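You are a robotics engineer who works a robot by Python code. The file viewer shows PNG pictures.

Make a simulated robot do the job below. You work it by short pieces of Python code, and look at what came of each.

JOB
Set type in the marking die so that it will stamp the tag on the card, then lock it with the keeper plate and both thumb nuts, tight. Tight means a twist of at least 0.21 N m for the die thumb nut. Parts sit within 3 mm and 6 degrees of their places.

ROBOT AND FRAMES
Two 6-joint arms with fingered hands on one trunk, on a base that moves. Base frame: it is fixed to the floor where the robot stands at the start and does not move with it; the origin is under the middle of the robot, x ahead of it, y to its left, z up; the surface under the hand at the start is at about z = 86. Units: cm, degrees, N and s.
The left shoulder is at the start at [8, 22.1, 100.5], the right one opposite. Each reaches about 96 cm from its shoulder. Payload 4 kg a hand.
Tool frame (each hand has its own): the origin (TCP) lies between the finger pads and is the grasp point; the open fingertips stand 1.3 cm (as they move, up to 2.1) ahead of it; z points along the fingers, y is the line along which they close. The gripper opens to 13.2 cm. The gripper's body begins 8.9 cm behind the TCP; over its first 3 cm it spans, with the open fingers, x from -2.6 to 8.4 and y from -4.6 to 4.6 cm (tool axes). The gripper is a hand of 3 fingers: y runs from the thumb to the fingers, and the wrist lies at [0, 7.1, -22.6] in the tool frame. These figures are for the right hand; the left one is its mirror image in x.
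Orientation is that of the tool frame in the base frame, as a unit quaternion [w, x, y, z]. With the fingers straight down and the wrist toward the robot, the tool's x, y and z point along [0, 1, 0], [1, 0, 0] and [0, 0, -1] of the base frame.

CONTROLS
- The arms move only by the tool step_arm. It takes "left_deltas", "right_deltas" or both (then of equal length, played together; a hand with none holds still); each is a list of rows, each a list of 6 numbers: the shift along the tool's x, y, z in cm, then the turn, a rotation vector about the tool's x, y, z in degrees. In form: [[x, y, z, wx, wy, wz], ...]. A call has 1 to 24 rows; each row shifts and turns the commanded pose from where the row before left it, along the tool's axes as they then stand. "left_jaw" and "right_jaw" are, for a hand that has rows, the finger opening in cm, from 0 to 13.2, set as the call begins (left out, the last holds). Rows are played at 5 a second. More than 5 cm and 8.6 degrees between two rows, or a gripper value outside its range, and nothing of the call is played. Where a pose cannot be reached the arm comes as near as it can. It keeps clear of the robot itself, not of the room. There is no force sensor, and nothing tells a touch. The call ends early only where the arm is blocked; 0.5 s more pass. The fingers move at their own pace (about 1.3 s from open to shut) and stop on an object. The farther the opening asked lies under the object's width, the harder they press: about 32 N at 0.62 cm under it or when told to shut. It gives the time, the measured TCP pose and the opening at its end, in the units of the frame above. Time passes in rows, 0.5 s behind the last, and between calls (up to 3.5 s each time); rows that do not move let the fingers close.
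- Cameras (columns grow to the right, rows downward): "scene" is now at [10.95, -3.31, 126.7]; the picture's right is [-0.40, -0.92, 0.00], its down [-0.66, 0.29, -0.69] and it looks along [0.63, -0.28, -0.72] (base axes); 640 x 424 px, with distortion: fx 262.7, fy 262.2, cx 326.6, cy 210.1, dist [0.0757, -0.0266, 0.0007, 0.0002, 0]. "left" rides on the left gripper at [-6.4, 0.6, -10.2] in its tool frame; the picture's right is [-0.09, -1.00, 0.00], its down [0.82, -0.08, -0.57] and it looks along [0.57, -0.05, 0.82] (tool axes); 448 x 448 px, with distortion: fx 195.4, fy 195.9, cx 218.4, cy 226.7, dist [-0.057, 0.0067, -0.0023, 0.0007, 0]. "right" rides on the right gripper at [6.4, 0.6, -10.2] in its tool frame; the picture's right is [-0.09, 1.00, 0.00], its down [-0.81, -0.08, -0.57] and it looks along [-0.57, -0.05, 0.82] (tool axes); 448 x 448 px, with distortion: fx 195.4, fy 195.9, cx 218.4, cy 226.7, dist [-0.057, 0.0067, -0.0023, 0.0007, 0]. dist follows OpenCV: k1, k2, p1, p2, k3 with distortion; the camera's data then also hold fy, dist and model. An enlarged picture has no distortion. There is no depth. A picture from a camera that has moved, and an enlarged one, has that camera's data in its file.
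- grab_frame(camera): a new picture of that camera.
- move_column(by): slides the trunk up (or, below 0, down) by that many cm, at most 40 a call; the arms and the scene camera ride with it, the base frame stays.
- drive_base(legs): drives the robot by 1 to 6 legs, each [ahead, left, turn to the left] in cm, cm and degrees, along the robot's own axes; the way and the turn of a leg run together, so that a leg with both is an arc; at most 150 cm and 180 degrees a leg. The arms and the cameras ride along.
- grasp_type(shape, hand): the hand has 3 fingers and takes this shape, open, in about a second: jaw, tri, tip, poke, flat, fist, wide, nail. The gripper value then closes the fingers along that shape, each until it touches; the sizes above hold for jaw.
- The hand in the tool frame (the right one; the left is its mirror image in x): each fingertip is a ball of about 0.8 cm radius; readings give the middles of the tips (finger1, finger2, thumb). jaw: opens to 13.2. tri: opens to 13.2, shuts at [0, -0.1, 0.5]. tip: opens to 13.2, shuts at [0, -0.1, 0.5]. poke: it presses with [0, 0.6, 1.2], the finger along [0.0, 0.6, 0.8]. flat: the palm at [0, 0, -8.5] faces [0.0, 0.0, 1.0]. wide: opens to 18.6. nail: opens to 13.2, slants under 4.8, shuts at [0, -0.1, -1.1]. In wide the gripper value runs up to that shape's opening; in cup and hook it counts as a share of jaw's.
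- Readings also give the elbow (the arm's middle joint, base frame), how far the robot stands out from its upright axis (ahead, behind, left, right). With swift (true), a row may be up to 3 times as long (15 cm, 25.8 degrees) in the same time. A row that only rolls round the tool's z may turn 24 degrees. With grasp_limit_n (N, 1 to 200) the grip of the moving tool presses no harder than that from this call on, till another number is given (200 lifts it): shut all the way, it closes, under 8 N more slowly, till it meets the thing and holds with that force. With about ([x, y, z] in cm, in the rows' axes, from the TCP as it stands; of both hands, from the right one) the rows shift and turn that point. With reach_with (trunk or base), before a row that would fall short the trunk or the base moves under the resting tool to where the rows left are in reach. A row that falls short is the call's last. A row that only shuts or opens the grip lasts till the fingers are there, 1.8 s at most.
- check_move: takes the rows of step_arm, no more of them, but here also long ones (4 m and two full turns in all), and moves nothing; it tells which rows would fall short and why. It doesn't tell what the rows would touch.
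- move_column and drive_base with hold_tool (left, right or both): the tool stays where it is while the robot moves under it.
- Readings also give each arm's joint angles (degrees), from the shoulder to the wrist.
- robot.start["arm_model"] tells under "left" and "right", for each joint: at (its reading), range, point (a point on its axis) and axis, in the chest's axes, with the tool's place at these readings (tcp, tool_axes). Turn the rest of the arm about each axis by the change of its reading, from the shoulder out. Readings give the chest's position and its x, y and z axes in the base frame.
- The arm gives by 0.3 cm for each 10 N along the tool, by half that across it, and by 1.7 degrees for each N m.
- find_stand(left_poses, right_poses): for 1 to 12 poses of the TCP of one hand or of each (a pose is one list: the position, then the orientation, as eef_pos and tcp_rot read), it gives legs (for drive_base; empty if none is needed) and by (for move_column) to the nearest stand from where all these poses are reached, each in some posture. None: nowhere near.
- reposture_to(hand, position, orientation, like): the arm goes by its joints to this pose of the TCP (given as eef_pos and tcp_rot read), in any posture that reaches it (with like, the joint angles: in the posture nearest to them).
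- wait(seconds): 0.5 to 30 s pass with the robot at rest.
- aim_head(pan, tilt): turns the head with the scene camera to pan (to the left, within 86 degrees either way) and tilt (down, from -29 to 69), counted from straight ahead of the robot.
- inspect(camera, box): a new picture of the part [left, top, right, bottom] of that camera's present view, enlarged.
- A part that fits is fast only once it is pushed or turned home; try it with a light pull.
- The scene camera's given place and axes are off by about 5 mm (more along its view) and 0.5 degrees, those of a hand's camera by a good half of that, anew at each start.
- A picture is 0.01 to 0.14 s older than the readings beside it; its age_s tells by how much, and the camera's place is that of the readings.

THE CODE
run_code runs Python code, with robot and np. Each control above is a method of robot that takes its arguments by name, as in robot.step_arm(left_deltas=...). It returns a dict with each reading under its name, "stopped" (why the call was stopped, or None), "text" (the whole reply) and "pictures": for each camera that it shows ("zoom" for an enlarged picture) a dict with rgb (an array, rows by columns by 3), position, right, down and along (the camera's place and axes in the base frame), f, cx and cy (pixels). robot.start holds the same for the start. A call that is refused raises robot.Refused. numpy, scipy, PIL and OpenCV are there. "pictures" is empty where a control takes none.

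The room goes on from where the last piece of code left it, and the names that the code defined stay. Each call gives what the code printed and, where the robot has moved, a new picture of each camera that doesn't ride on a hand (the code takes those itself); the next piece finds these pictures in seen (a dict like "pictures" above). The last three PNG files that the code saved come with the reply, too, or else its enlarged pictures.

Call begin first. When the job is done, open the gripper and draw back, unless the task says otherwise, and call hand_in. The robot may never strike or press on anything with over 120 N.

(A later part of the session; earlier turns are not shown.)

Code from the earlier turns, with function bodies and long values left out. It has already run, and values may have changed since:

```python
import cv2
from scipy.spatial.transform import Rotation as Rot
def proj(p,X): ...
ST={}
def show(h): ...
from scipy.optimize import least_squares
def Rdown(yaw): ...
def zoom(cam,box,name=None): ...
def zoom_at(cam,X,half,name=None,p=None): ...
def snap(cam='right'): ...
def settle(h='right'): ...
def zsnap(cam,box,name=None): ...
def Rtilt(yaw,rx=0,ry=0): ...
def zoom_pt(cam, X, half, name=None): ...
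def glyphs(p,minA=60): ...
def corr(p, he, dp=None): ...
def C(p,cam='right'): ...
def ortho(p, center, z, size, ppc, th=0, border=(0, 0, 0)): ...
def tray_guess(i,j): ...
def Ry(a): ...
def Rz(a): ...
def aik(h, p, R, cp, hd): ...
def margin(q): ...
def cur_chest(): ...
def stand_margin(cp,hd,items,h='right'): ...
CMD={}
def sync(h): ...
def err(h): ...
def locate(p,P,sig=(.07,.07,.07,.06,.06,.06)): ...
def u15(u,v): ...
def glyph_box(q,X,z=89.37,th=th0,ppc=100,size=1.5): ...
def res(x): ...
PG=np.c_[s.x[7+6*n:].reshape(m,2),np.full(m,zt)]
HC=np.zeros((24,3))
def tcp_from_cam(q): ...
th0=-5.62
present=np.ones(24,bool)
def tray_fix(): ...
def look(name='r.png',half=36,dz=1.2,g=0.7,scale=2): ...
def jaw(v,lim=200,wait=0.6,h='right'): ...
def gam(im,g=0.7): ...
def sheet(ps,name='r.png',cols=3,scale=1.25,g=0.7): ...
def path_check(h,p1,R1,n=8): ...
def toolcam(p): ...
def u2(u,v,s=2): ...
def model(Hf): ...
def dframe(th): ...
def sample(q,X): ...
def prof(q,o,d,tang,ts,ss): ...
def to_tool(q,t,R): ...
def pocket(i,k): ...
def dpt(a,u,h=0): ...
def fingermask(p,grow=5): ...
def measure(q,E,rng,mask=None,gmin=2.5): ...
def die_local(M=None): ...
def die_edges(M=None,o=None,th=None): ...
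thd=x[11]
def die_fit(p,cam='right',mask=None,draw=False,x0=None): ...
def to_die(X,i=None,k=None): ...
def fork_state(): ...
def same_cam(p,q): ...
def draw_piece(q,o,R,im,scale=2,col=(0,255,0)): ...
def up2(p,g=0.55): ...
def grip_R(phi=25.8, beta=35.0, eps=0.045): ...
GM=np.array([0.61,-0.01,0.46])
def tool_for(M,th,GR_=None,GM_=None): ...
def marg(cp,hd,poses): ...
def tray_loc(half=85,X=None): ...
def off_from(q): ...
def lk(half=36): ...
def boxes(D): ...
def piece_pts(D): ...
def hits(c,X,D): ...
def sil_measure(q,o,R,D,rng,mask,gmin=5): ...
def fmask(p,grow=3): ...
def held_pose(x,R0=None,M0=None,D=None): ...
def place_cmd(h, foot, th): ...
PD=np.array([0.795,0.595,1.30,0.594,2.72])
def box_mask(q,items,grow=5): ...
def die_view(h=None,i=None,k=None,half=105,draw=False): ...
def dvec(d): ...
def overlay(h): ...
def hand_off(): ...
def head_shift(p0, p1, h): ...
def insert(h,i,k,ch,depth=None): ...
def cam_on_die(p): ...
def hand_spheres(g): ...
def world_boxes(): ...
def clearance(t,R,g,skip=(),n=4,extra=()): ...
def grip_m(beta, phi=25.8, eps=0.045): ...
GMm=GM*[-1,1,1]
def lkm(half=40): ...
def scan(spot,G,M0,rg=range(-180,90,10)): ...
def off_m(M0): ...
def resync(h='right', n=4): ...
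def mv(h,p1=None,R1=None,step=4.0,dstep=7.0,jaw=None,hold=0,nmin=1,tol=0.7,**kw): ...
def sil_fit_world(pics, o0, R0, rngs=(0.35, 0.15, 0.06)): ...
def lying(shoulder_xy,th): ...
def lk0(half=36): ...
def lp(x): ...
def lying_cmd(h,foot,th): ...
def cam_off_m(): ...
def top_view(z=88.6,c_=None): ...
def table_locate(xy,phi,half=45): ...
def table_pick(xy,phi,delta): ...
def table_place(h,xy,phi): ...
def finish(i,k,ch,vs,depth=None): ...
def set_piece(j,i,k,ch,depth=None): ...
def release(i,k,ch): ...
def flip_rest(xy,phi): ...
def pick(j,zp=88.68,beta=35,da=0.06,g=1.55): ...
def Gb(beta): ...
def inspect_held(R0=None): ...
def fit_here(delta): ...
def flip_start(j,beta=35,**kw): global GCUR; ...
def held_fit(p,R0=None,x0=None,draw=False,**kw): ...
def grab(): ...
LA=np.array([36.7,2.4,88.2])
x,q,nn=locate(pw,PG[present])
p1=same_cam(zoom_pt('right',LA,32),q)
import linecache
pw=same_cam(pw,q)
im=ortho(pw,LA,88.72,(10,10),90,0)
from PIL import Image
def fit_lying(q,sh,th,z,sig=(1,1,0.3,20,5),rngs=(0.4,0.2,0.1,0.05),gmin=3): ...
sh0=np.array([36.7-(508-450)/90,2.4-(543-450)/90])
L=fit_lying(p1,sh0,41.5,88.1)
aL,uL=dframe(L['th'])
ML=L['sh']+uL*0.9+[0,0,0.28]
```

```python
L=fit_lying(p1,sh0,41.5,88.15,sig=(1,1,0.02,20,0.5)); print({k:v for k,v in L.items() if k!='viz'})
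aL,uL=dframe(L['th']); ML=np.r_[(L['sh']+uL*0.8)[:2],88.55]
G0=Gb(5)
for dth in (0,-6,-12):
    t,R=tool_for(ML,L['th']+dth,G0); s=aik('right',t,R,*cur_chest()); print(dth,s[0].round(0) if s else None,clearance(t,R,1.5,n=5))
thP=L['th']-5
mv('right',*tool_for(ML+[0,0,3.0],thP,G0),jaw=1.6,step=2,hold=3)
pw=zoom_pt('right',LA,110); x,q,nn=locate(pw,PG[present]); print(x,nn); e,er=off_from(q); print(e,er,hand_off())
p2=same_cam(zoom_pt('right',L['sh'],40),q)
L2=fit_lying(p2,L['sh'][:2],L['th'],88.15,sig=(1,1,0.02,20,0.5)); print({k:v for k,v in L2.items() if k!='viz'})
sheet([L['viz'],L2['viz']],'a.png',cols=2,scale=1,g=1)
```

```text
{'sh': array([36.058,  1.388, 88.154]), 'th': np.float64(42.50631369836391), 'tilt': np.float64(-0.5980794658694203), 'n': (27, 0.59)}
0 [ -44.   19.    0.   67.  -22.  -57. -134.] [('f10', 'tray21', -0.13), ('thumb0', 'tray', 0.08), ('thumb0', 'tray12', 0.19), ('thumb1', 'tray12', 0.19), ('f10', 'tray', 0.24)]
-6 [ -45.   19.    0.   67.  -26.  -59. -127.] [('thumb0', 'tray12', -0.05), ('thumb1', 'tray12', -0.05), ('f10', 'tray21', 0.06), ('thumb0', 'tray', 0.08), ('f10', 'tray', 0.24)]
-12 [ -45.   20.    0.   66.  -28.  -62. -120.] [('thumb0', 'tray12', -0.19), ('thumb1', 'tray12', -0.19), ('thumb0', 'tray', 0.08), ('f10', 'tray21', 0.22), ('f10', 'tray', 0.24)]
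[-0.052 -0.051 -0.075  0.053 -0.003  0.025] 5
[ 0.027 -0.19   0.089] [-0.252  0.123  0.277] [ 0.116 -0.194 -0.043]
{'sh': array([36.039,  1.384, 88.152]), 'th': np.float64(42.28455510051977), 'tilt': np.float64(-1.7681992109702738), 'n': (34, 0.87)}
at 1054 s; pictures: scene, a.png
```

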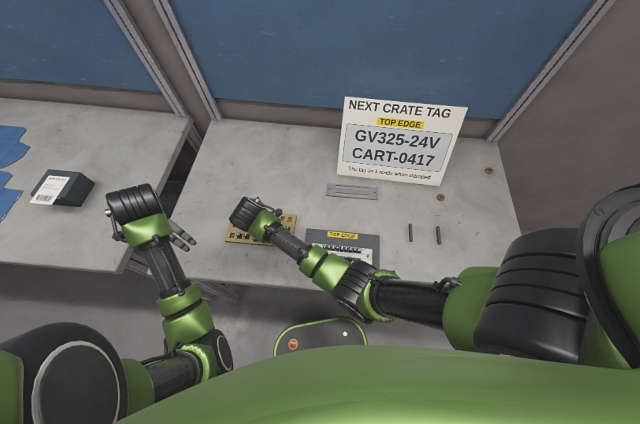

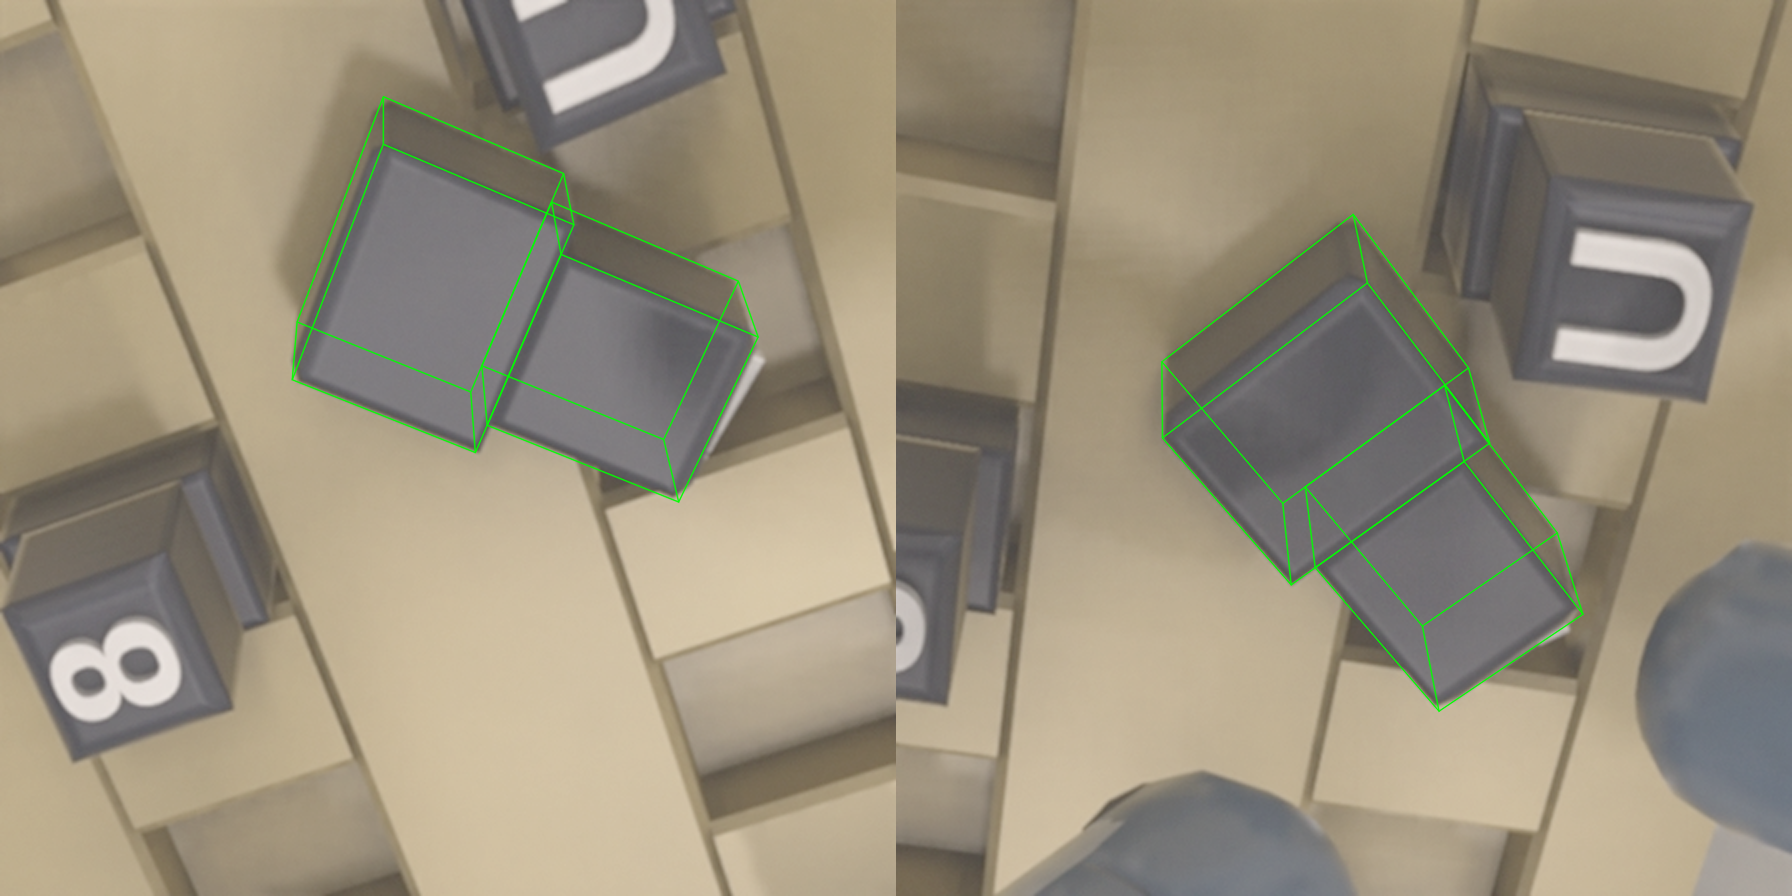

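```python
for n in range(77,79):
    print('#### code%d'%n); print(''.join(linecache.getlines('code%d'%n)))
L['sh']=(L['sh']+L2['sh'])/2; L['th']=42.4; aL,uL=dframe(L['th'])
for b in (5,20,30):
  for s_ in (0.8,0.95):
    for dth in (0,-5):
        ML=np.r_[(L['sh']+uL*s_)[:2],88.5]
        t,R=tool_for(ML,L['th']+dth,Gb(b)); print(b,s_,dth,clearance(t,R,1.4,n=5))
```

```text
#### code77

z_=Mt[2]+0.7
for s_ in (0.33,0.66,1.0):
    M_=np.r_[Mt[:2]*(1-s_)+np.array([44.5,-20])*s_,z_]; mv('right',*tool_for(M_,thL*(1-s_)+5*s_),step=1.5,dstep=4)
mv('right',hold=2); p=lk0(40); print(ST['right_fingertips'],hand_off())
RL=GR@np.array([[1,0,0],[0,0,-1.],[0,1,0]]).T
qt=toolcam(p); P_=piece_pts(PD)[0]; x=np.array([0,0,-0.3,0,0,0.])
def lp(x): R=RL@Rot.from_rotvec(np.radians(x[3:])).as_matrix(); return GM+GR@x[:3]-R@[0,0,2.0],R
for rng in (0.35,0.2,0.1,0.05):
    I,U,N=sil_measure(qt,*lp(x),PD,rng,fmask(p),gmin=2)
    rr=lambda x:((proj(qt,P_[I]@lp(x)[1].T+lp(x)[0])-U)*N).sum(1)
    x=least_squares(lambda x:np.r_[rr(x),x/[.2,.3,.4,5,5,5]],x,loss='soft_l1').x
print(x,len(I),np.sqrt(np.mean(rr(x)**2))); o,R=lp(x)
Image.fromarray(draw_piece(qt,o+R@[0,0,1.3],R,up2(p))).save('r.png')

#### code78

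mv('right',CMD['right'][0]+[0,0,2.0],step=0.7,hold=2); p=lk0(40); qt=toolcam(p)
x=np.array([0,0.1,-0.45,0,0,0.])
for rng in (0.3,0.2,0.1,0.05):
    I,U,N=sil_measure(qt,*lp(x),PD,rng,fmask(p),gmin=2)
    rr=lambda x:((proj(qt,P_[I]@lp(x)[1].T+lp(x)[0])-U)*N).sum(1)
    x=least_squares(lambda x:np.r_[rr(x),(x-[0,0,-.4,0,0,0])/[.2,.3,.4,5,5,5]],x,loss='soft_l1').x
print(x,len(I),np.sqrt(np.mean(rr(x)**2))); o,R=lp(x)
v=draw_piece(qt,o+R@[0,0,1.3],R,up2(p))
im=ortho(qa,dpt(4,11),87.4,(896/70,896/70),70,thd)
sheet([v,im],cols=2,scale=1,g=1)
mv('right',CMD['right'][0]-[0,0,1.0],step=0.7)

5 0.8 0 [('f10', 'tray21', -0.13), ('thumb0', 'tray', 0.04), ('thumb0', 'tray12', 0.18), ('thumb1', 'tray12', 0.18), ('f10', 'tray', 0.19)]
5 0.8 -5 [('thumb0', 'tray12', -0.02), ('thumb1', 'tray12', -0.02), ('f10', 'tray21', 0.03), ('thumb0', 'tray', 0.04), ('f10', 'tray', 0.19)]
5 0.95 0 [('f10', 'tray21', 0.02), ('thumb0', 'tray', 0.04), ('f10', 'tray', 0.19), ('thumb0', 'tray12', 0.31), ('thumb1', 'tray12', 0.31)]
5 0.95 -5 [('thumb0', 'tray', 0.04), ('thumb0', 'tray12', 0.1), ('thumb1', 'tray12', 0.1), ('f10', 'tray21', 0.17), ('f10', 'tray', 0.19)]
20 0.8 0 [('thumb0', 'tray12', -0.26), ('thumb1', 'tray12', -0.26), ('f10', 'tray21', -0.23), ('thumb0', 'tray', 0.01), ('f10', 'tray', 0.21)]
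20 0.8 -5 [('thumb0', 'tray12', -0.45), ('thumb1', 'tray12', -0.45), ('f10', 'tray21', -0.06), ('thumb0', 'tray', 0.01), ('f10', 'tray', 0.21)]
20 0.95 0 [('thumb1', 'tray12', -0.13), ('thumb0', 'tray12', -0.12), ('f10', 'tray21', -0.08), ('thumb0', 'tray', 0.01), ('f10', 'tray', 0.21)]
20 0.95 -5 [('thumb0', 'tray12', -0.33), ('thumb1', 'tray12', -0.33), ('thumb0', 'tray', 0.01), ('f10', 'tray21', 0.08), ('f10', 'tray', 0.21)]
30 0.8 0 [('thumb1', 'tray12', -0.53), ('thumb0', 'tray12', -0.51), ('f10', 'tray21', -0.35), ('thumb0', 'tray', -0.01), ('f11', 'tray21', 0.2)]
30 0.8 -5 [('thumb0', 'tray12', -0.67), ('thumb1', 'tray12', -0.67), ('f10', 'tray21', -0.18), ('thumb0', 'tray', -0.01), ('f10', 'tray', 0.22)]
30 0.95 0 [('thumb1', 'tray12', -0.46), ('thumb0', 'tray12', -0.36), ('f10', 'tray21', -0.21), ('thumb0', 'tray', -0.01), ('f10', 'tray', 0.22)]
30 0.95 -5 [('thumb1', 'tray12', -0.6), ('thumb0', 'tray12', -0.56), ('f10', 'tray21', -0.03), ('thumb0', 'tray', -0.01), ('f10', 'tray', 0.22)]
at 1054 s; pictures: none, as the robot has not moved
```

```python
thP=L['th']-2.5; G0=Gb(5); ML=np.r_[(L['sh']+uL*0.9)[:2],88.56]
def tray_off():
    pw=zoom_pt('right',LA,120); x,q,nn=locate(pw,PG[present]); e,er=off_from(q); return e,q,nn
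mv('right',*tool_for(ML+[0,0,1.9]-e*[1,1,0],thP,G0),jaw=1.45,step=0.7,hold=3)
e,q,nn=tray_off(); print(e,nn,hand_off(),ST['right_fingertips'])
e=(2*e+hand_off())/3
mv('right',*tool_for(ML+[0,0,0.5]-e,thP,G0),step=0.35,hold=2)
e2,q,nn=tray_off(); print(e2,nn,hand_off())
pa=same_cam(lk0(45),q)
mv('right',*tool_for(ML-(e+e2)/2,thP,G0),step=0.15,hold=2)
e3,q,nn=tray_off(); print(e3,nn,hand_off(),CMD['right'][0]+CMD['right'][1]@GM+e3-ML)
pb=same_cam(lk0(45),q)
sheet([up2(pa),up2(pb)],'a.png',cols=2,scale=1,g=1)
```

```text
[-0.003 -0.242  0.09 ] 5 [ 0.04  -0.145  0.25 ] [[1.23, 1.51, 0.47], [-1.17, 1.45, 0.48], [-0.02, -1.58, 0.39]]
[-0.046 -0.284 -0.032] 4 [-0.056 -0.195  0.103]
[ 0.038 -0.265  0.066] 3 [ 0.076 -0.222  0.165] [ 0.056 -0.018  0.011]
at 1058 s; pictures: scene, a.png
```

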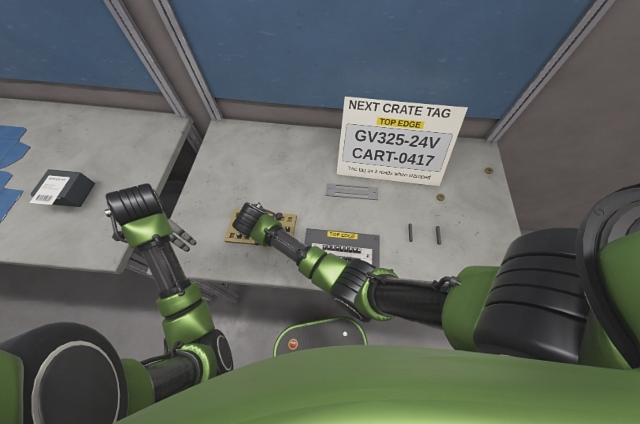

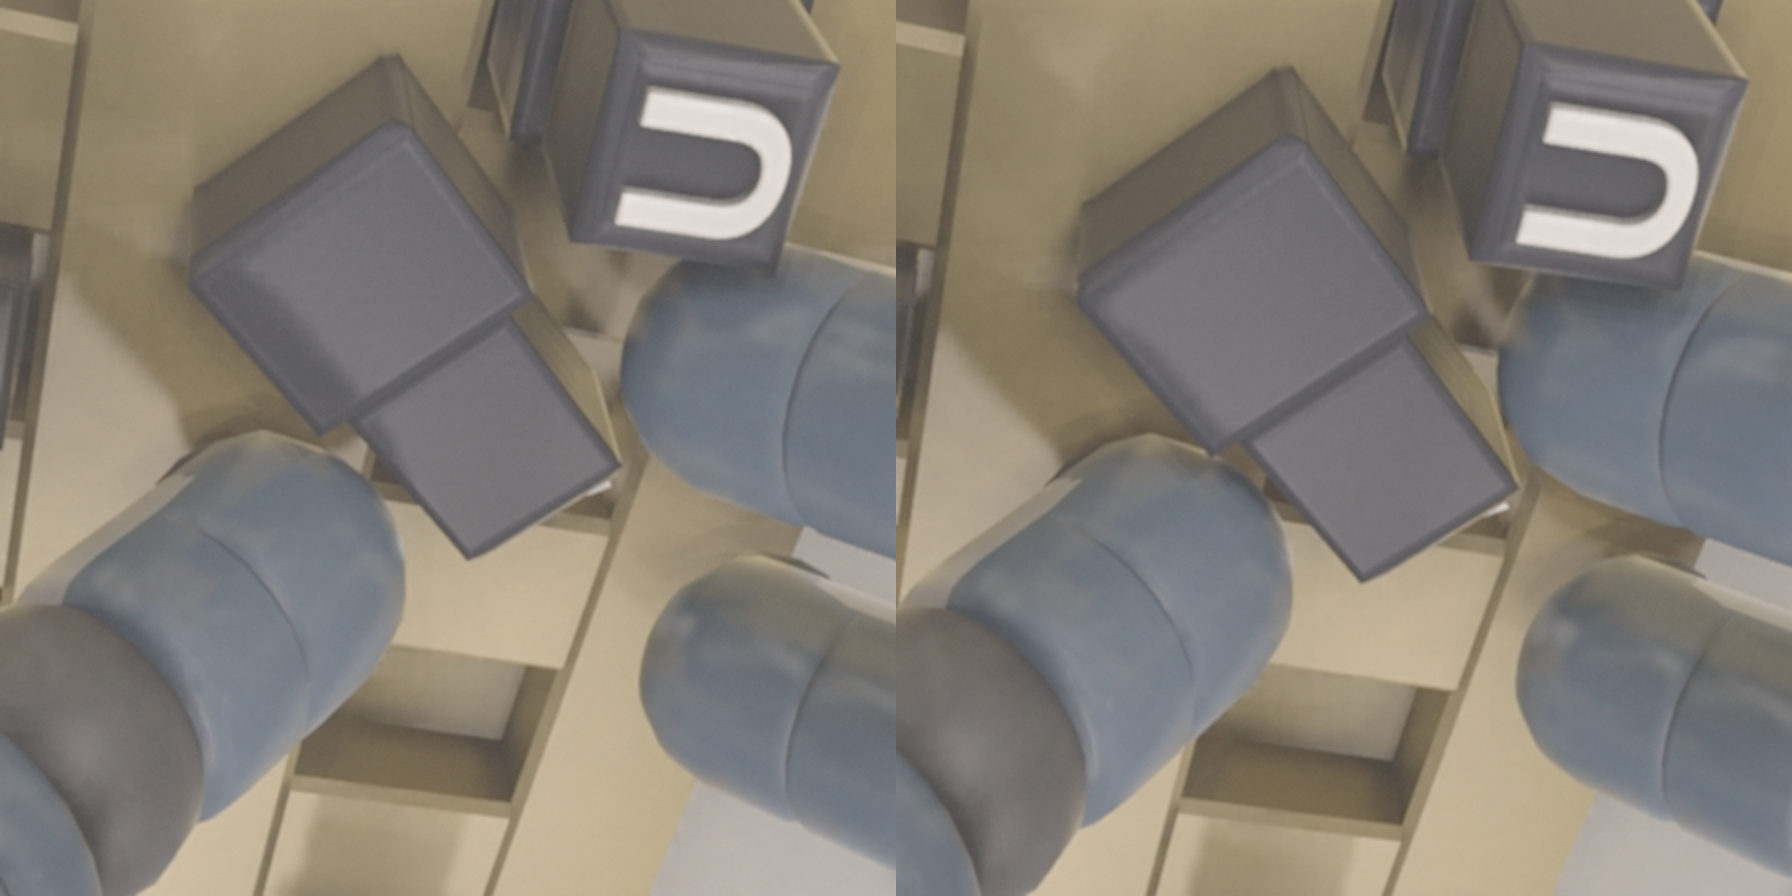

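```python
mv('right',CMD['right'][0]-[0,0,0.08],hold=2)
print(jaw(1.1,wait=0)); print(jaw(0.5,lim=4,wait=0.5)); pa=lk0(45)
dirn=np.array([np.cos(np.radians(140)),np.sin(np.radians(140)),0])
mv('right',CMD['right'][0]+dirn*1.0+[0,0,0.1],step=0.25,hold=2); pb=lk0(45); print(ST['right_fingertips'],hand_off())
sheet([up2(pa),up2(pb)],'a.png',cols=2,scale=1,g=1)
```

```text
(1.06, [[1.2, 1.28, 0.54], [-1.23, 0.32, 0.08], [0.03, -0.83, 0.1]])
(0.92, [[1.14, 1.21, 0.55], [-1.27, 0.84, 0.39], [0.06, -1.1, 0.25]])
[[1.25, 1.08, 0.51], [-1.27, 0.84, 0.39], [0.05, -1.24, 0.3]] [ 0.082 -0.234  0.045]
at 1062 s; pictures: scene, a.png
```

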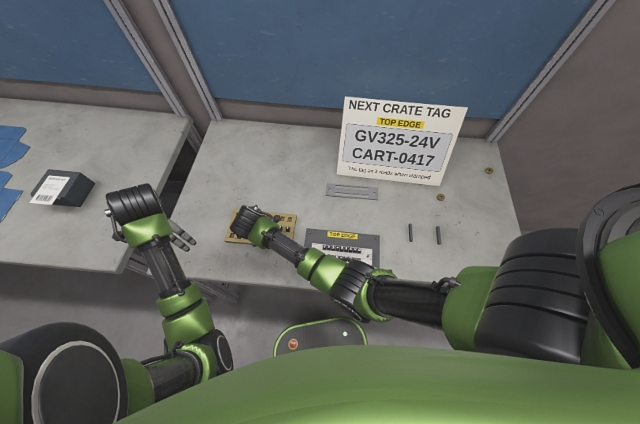

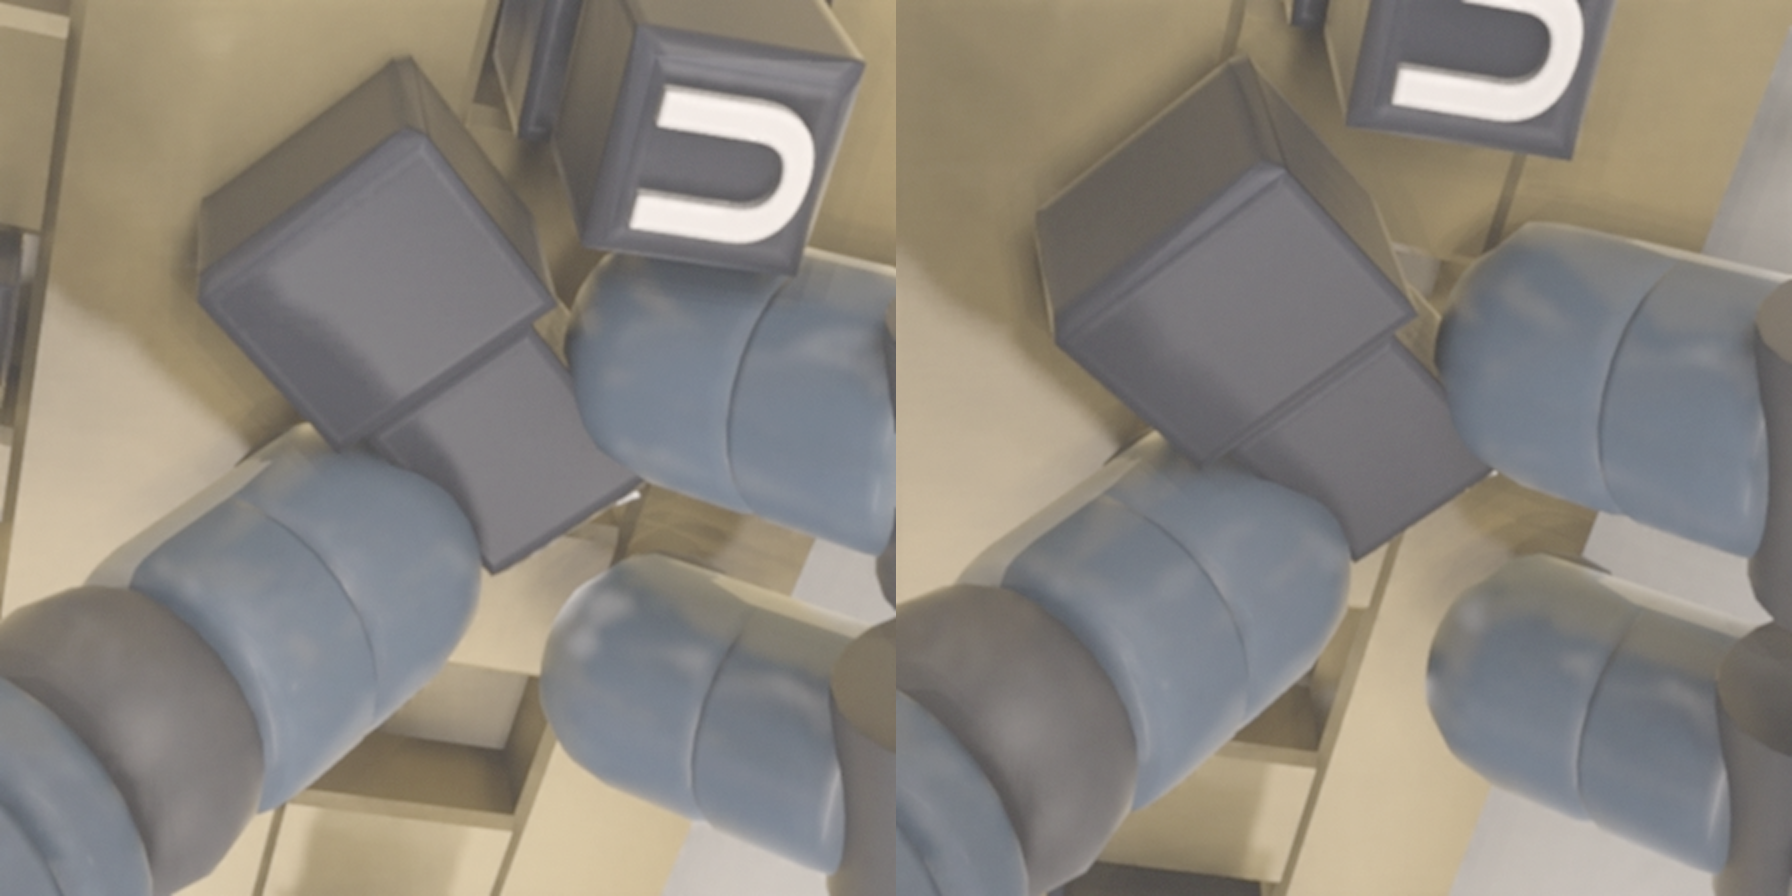

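```python
e,q,nn=tray_off(); print(e,nn)
pb=same_cam(lk0(50),q)
Mn=CMD['right'][0]+CMD['right'][1]@GM+e; print(Mn)
L3=fit_lying(pb,(Mn-uL*0.8)[:2],L['th'],88.25,sig=(1,1,0.2,20,10)); print({k:v for k,v in L3.items() if k!='viz'})
pw_=zoom_pt('right',LA,120); im=ortho(same_cam(pw_,q),HC[20],87.55,(8.96,8.96),100,th0)
sheet([L3['viz'],im],'a.png',cols=2,scale=1,g=1)
```

```text
[ 0.012 -0.284 -0.111] 4
[34.705  2.656 88.414]
{'sh': array([35.025,  1.336, 88.243]), 'th': np.float64(92.87892633716051), 'tilt': np.float64(9.01822725872813), 'n': (9, 0.56)}
at 1062 s; pictures: a.png
```

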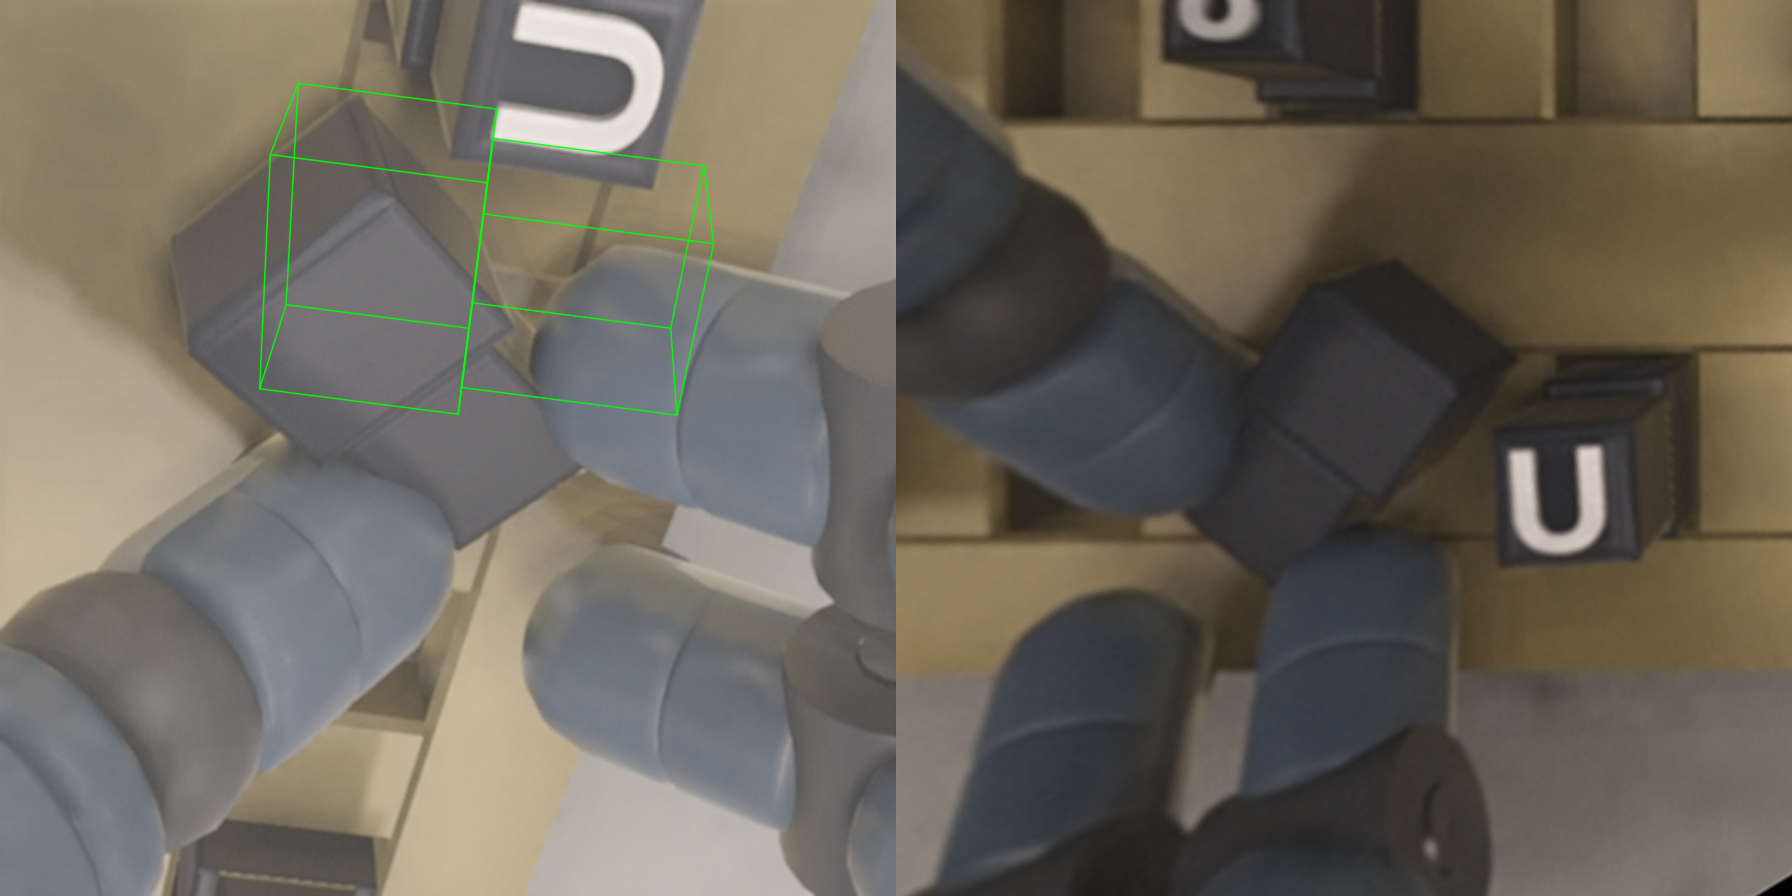

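```python
mv('right',CMD['right'][0]+[0,0,0.45],step=0.15,hold=2); pa=lk0(45); print(ST['right_fingertips'],hand_off())
ps=zoom_at('scene',np.array([35,2.6,88.5]),14)
sheet([up2(pa),cv2.resize(ps['rgb'][:,108:532],(896,896))],'a.png',cols=2,scale=1,g=1)
```

```text
[[1.25, 1.08, 0.51], [-1.27, 0.84, 0.39], [0.05, -1.24, 0.3]] [-0.089 -0.294 -0.126]
at 1063 s; pictures: scene, a.png
```

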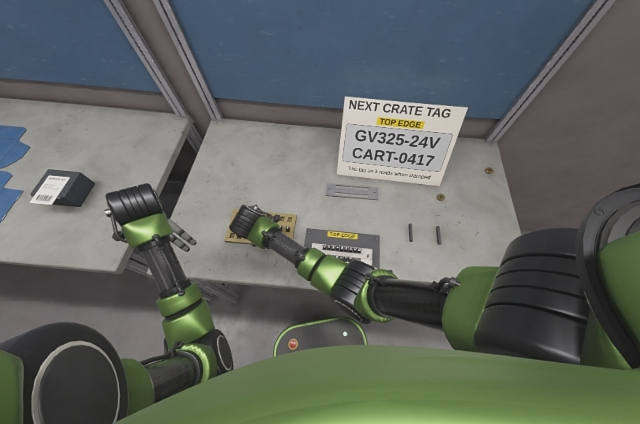

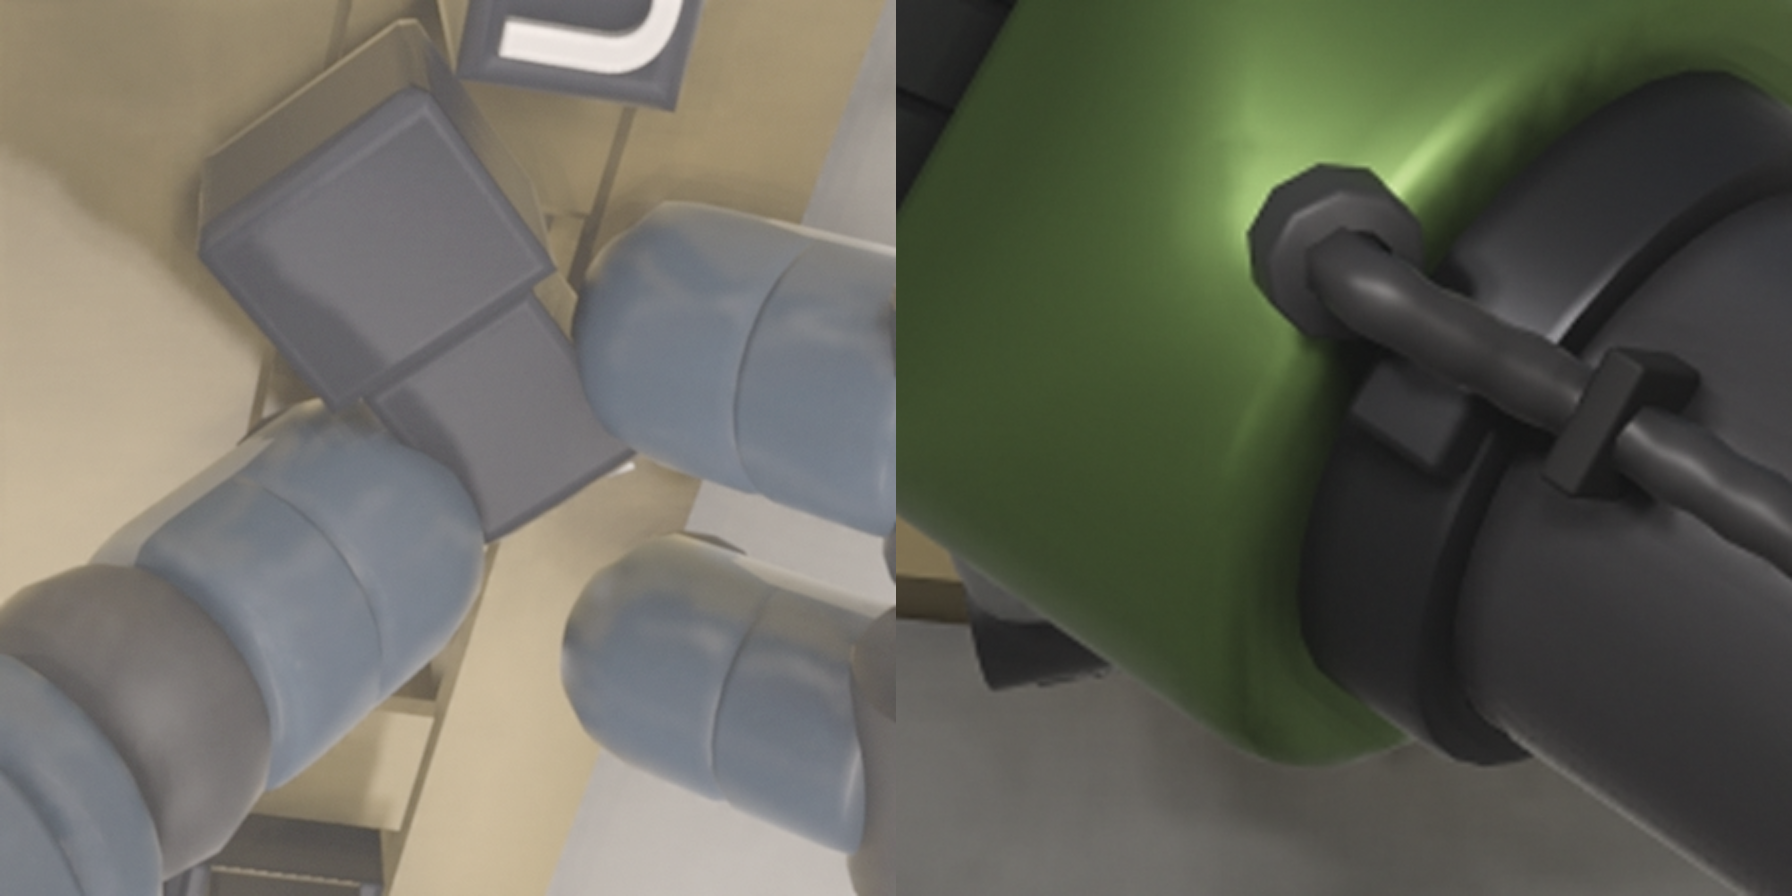

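```python
Mc=CMD['right'][0]+CMD['right'][1]@GM; print(Mc)
thL=thd-4.0; Gl=grip_m(47)
for a_ in (-1.5,1,3,5.3):
    t,R=tool_for(dpt(a_,14.05,-2.2+0.65),thL,Gl,GMm); print(a_,aik('right',t,R,*cur_chest())[0].round(0),clearance(t,R,1.45,n=4))
    t,R=tool_for(dpt(a_,14.0,-2.2+0.95),thd,G0); print('   ',aik('right',t,R,*cur_chest())[0].round(0),clearance(t,R,1.45,n=4))
d135=np.array([np.cos(np.radians(135)),np.sin(np.radians(135)),0])
mv('right',*tool_for(Mc+d135*3.5+[0,0,0.3],thP,G0),step=0.6)
mv('right',*tool_for(np.array([29,2,Mc[2]+0.3]),10,G0),step=0.9,dstep=5)
mv('right',*tool_for(np.array([28.5,-8,Mc[2]+0.3]),thd,G0),step=1.2,dstep=5,hold=2)
pa=lk0(45); print(ST['right_fingertips'],hand_off())
sheet([up2(pa)],'a.png',cols=1,scale=1,g=1)
```

```text
[34.693  2.94  88.974]
-1.5 [ -51.   23.    0.   51.  -40.  -88. -142.] [('thumb0', 'diebase', 0.44), ('f20', 'diebase', 0.71), ('thumb1', 'tray', 0.82), ('thumb2', 'tray', 0.82)]
    [-45.  -1.   0.  91. -35. -86. -92.] [('thumb0', 'diebase', 0.53), ('f10', 'diebase', 0.83), ('thumb0', 'table', 1.28), ('f10', 'table', 1.44)]
1 [ -49.   26.    0.   47.  -41.  -86. -143.] [('thumb0', 'diebase', 0.44), ('f20', 'diebase', 0.71), ('thumb1', 'tray', 0.82), ('thumb2', 'tray', 0.82)]
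    [-42.   1.   0.  89. -35. -84. -94.] [('thumb0', 'diebase', 0.53), ('f10', 'diebase', 0.83), ('thumb0', 'table', 1.28), ('f10', 'table', 1.44)]
3 [ -47.   28.    0.   43.  -41.  -83. -144.] [('thumb2', 'tray15', 0.26), ('thumb0', 'diebase', 0.44), ('thumb1', 'tray15', 0.69), ('f20', 'diebase', 0.71)]
    [-39.   3.   0.  87. -35. -82. -96.] [('thumb0', 'diebase', 0.53), ('f10', 'diebase', 0.83), ('f20', 'tray', 1.21), ('thumb0', 'table', 1.28)]
5.3 [ -45.   31.    0.   37.  -42.  -80. -144.] [('thumb0', 'diebase', 0.44), ('f20', 'diebase', 0.71), ('thumb1', 'tray', 0.82), ('thumb2', 'tray', 0.82)]
    [-37.   5.   0.  85. -35. -80. -98.] [('thumb0', 'diebase', 0.53), ('f10', 'diebase', 0.83), ('f20', 'tray', 1.21), ('thumb0', 'table', 1.28)]
[[1.25, 1.08, 0.51], [-1.27, 0.84, 0.39], [0.05, -1.24, 0.3]] [-0.069 -0.369  0.089]
at 1068 s; pictures: scene, a.png
```

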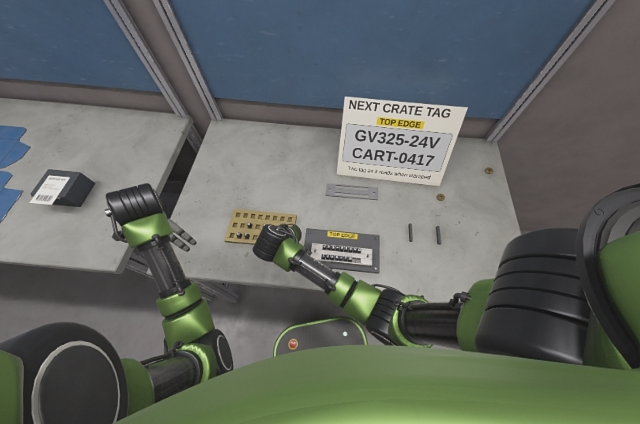

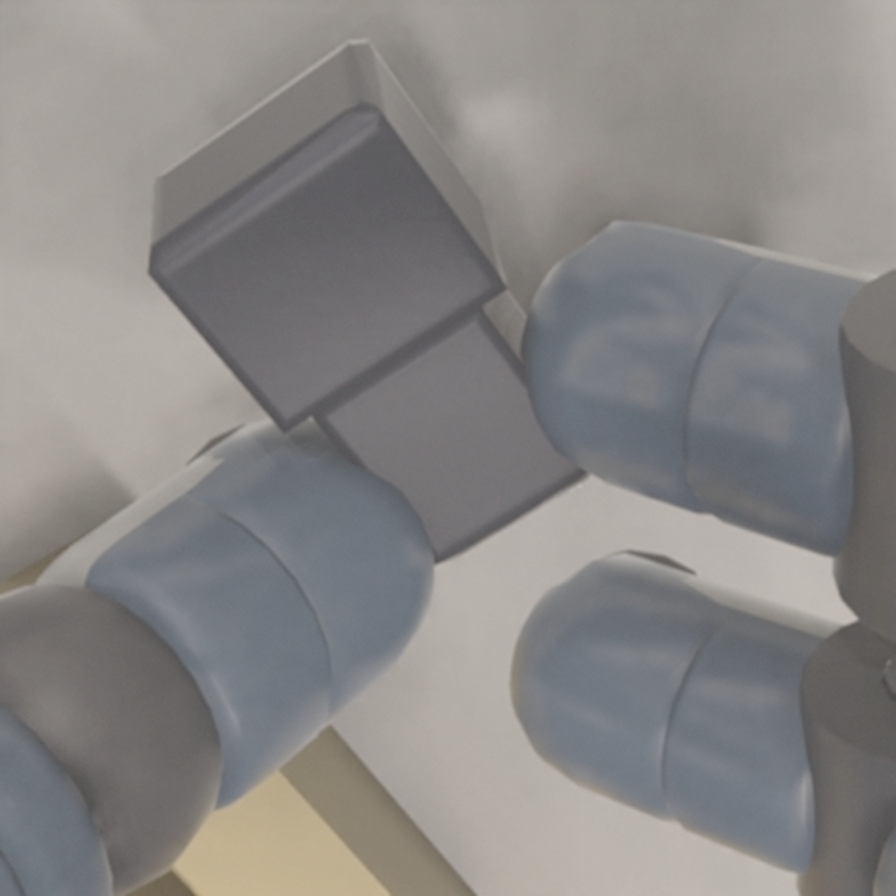

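```python
qt=toolcam(pa); P_=piece_pts(PD)[0]
RL0=G0@np.array([[1,0,0],[0,0,-1.],[0,1,0]]).T
def lp0(x): R=RL0@Rot.from_rotvec(np.radians(x[3:])).as_matrix(); return GM+G0@x[:3]-R@[0,0,2.1],R
x=np.array([0,0,-0.35,0,0,0.])
for rng in (0.3,0.2,0.1,0.05):
    I,U,N=sil_measure(qt,*lp0(x),PD,rng,fmask(pa),gmin=2)
    rr=lambda x:((proj(qt,P_[I]@lp0(x)[1].T+lp0(x)[0])-U)*N).sum(1)
    x=least_squares(lambda x:np.r_[rr(x),(x-[0,0,-.35,0,0,0])/[.2,.3,.15,5,5,5]],x,loss='soft_l1').x
print(x,len(I),np.sqrt(np.mean(rr(x)**2))); o,R=lp0(x); hL=dict(o=o,R=R)
v=draw_piece(qt,o+R@[0,0,1.3],R,up2(pa))
mv('right',*tool_for(dpt(-1.5,14.0,-2.2+1.75),thd,G0),step=0.8,hold=2)
p=zoom_pt('right',dpt(0,7),110); q=cam_on_die(p); print(q['n'],q['x'])
t,R_=tcp_from_cam(q); print(to_die(t+R_@GM),hand_off(),t+R_@GM-(CMD['right'][0]+CMD['right'][1]@GM))
p2=same_cam(lk0(80),q)
sheet([v,ortho(p2,dpt(-1.5,13),87.4,(8.96,8.96),100,thd)],'a.png',cols=2,scale=1,g=1)
```

```text
[  0.179  -0.071  -0.611  -1.647  -1.74  -10.336] 43 0.8170308420213924
(109, 111) [-0.058  0.002 -0.087  0.003  0.01   0.007]
[-1.465 13.652 -0.419] [ 0.012 -0.488  0.061] [ 0.001 -0.35   0.031]
at 1071 s; pictures: scene, a.png
```

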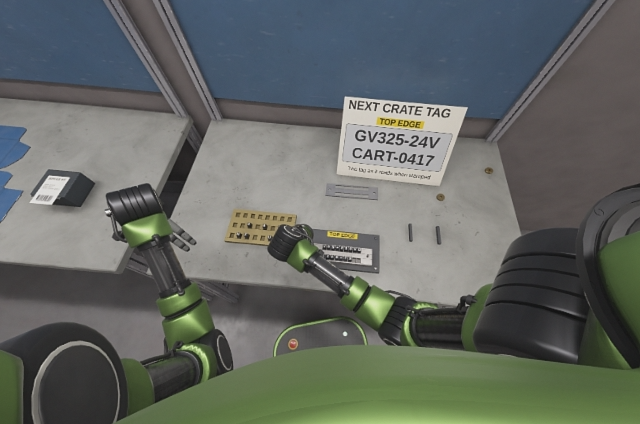

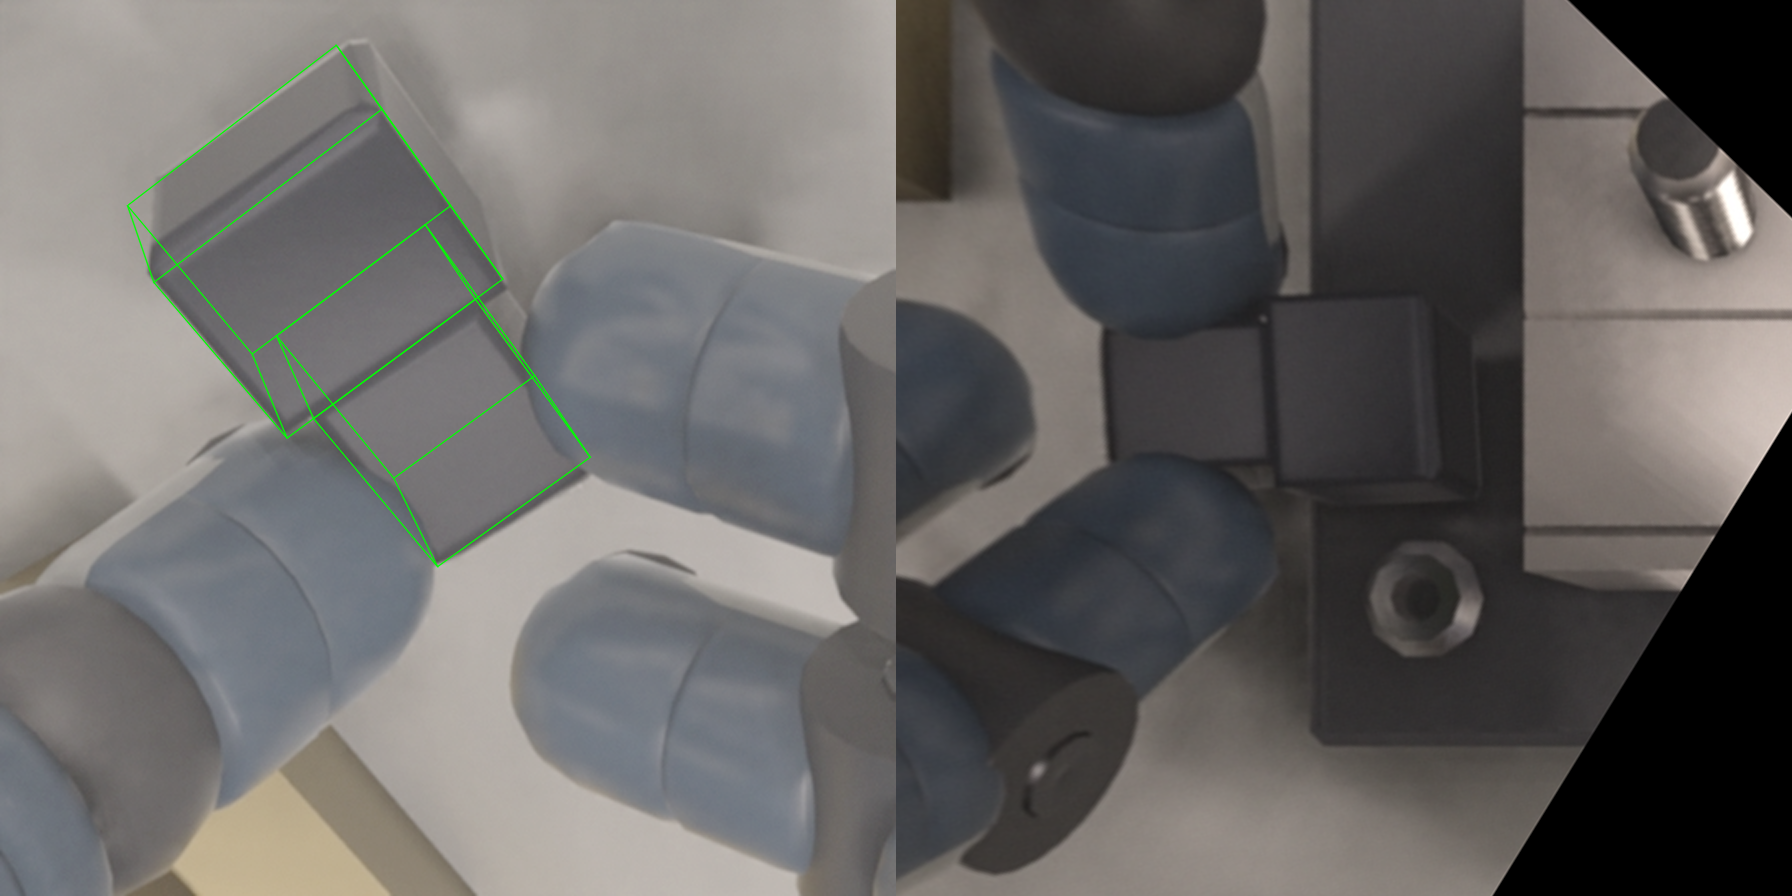

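```python
t0_,R0_=CMD['right']; CMD['right']=(t0_+np.array([0,-0.38,0.04]),R0_)
mv('right',*tool_for(dpt(-1.3,13.9,-1.05),thd,G0),step=0.25,hold=2)
p=zoom_pt('right',dpt(0,7),110); q=cam_on_die(p); t,R_=tcp_from_cam(q); m=to_die(t+R_@GM); print(q['n'],m)
mv('right',CMD['right'][0]+dvec(np.array([-1.3,13.92,-1.27])-m),step=0.1,hold=2)
p=zoom_pt('right',dpt(0,7),110); q=cam_on_die(p); t,R_=tcp_from_cam(q); m=to_die(t+R_@GM); print(q['n'],m)
print(jaw(1.7,lim=4))
mv('right',CMD['right'][0]+[0,0,4],step=0.8,hold=2)
p=zoom_pt('right',dpt(0,7),110); q=cam_on_die(p); print(q['n'],q['x']); p2=same_cam(zoom_pt('right',dpt(-1.3,13.1,-1.5),40),q)
sheet([ortho(p2,dpt(-1.3,13.34),z_,(5,5),140,thd) for z_ in (88.6,87.4)],'a.png',cols=2,scale=1,g=0.7)
```

```text
(105, 111) [-1.296 13.947 -1.112]
(108, 109) [-1.224 13.928 -1.166]
(1.79, [[1.23, 1.61, 0.45], [-1.2, 1.55, 0.53], [-0.07, -1.79, 0.44]])
(122, 123) [-0.062  0.01   0.     0.001  0.006  0.005]
at 1076 s; pictures: scene, a.png
```

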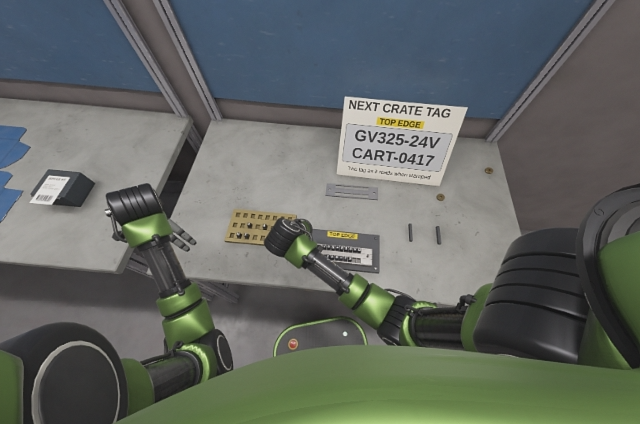

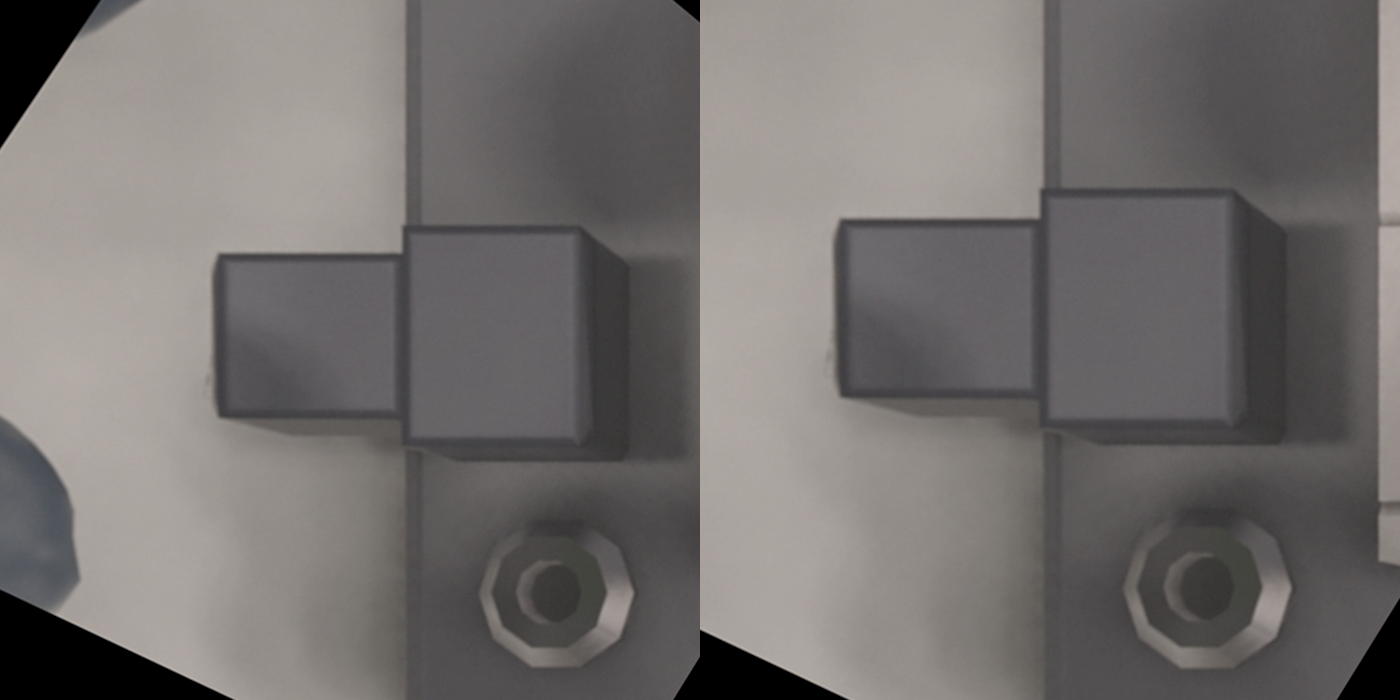

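```python
thL=thd; aL,uL=dframe(thL); Gl=grip_m(47); ML=dpt(-1.19,13.85,-2.2+0.86)
t,R=tool_for(ML+[0,0,5],thL,Gl,GMm); print(path_check('right',t,R,4).round(0))
mv('right',CMD['right'][0]+[0,0,2],step=1)
mv('right',t,R,jaw=1.7,dstep=5,grasp_limit_n=200)
mv('right',*tool_for(ML+[0,0,1.5],thL,Gl,GMm),step=1.2,hold=3); show('right')
def cam_m():
    p=zoom_pt('right',dpt(0,6),110); q=cam_on_die(p); t,R=tcp_from_cam(q); return to_die(t+R@GMm),q
m,q=cam_m(); print(m,q['n'],off_m(GMm))
mv('right',CMD['right'][0]+dvec(to_die(ML)+[0,0,0.4]-m),step=0.4,hold=2)
m,q=cam_m(); print(m,q['n'],off_m(GMm)); p0=same_cam(lkm(),q)
sheet([up2(p0),ortho(p0,dpt(-1.3,13.34),88.6,(6.4,6.4),140,thd)],'a.png',cols=2,scale=1,g=0.7)
```

```text
[[ -45.   -1.    0.   98.  -35.  -91.  -96.]
 [ -45.    5.    0.   92.  -36.  -94. -112.]
 [ -47.   10.    0.   84.  -37.  -95. -127.]
 [ -49.   15.    0.   75.  -39.  -95. -140.]
 [ -52.   19.    0.   66.  -41.  -95. -152.]]
right [ 29.02 -11.65  90.58] q [ -52.2   20.6    0.    58.2  -40.5  -90.3 -148. ] gap 1.79 elbow [9.64, -25.98, 118.72]
[-1.203 13.924  0.194] (168, 174) [-0.018  0.193  0.112]
[-1.088 13.803 -0.887] (163, 170) [0.056 0.037 0.175]
at 1083 s; pictures: scene, a.png
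```

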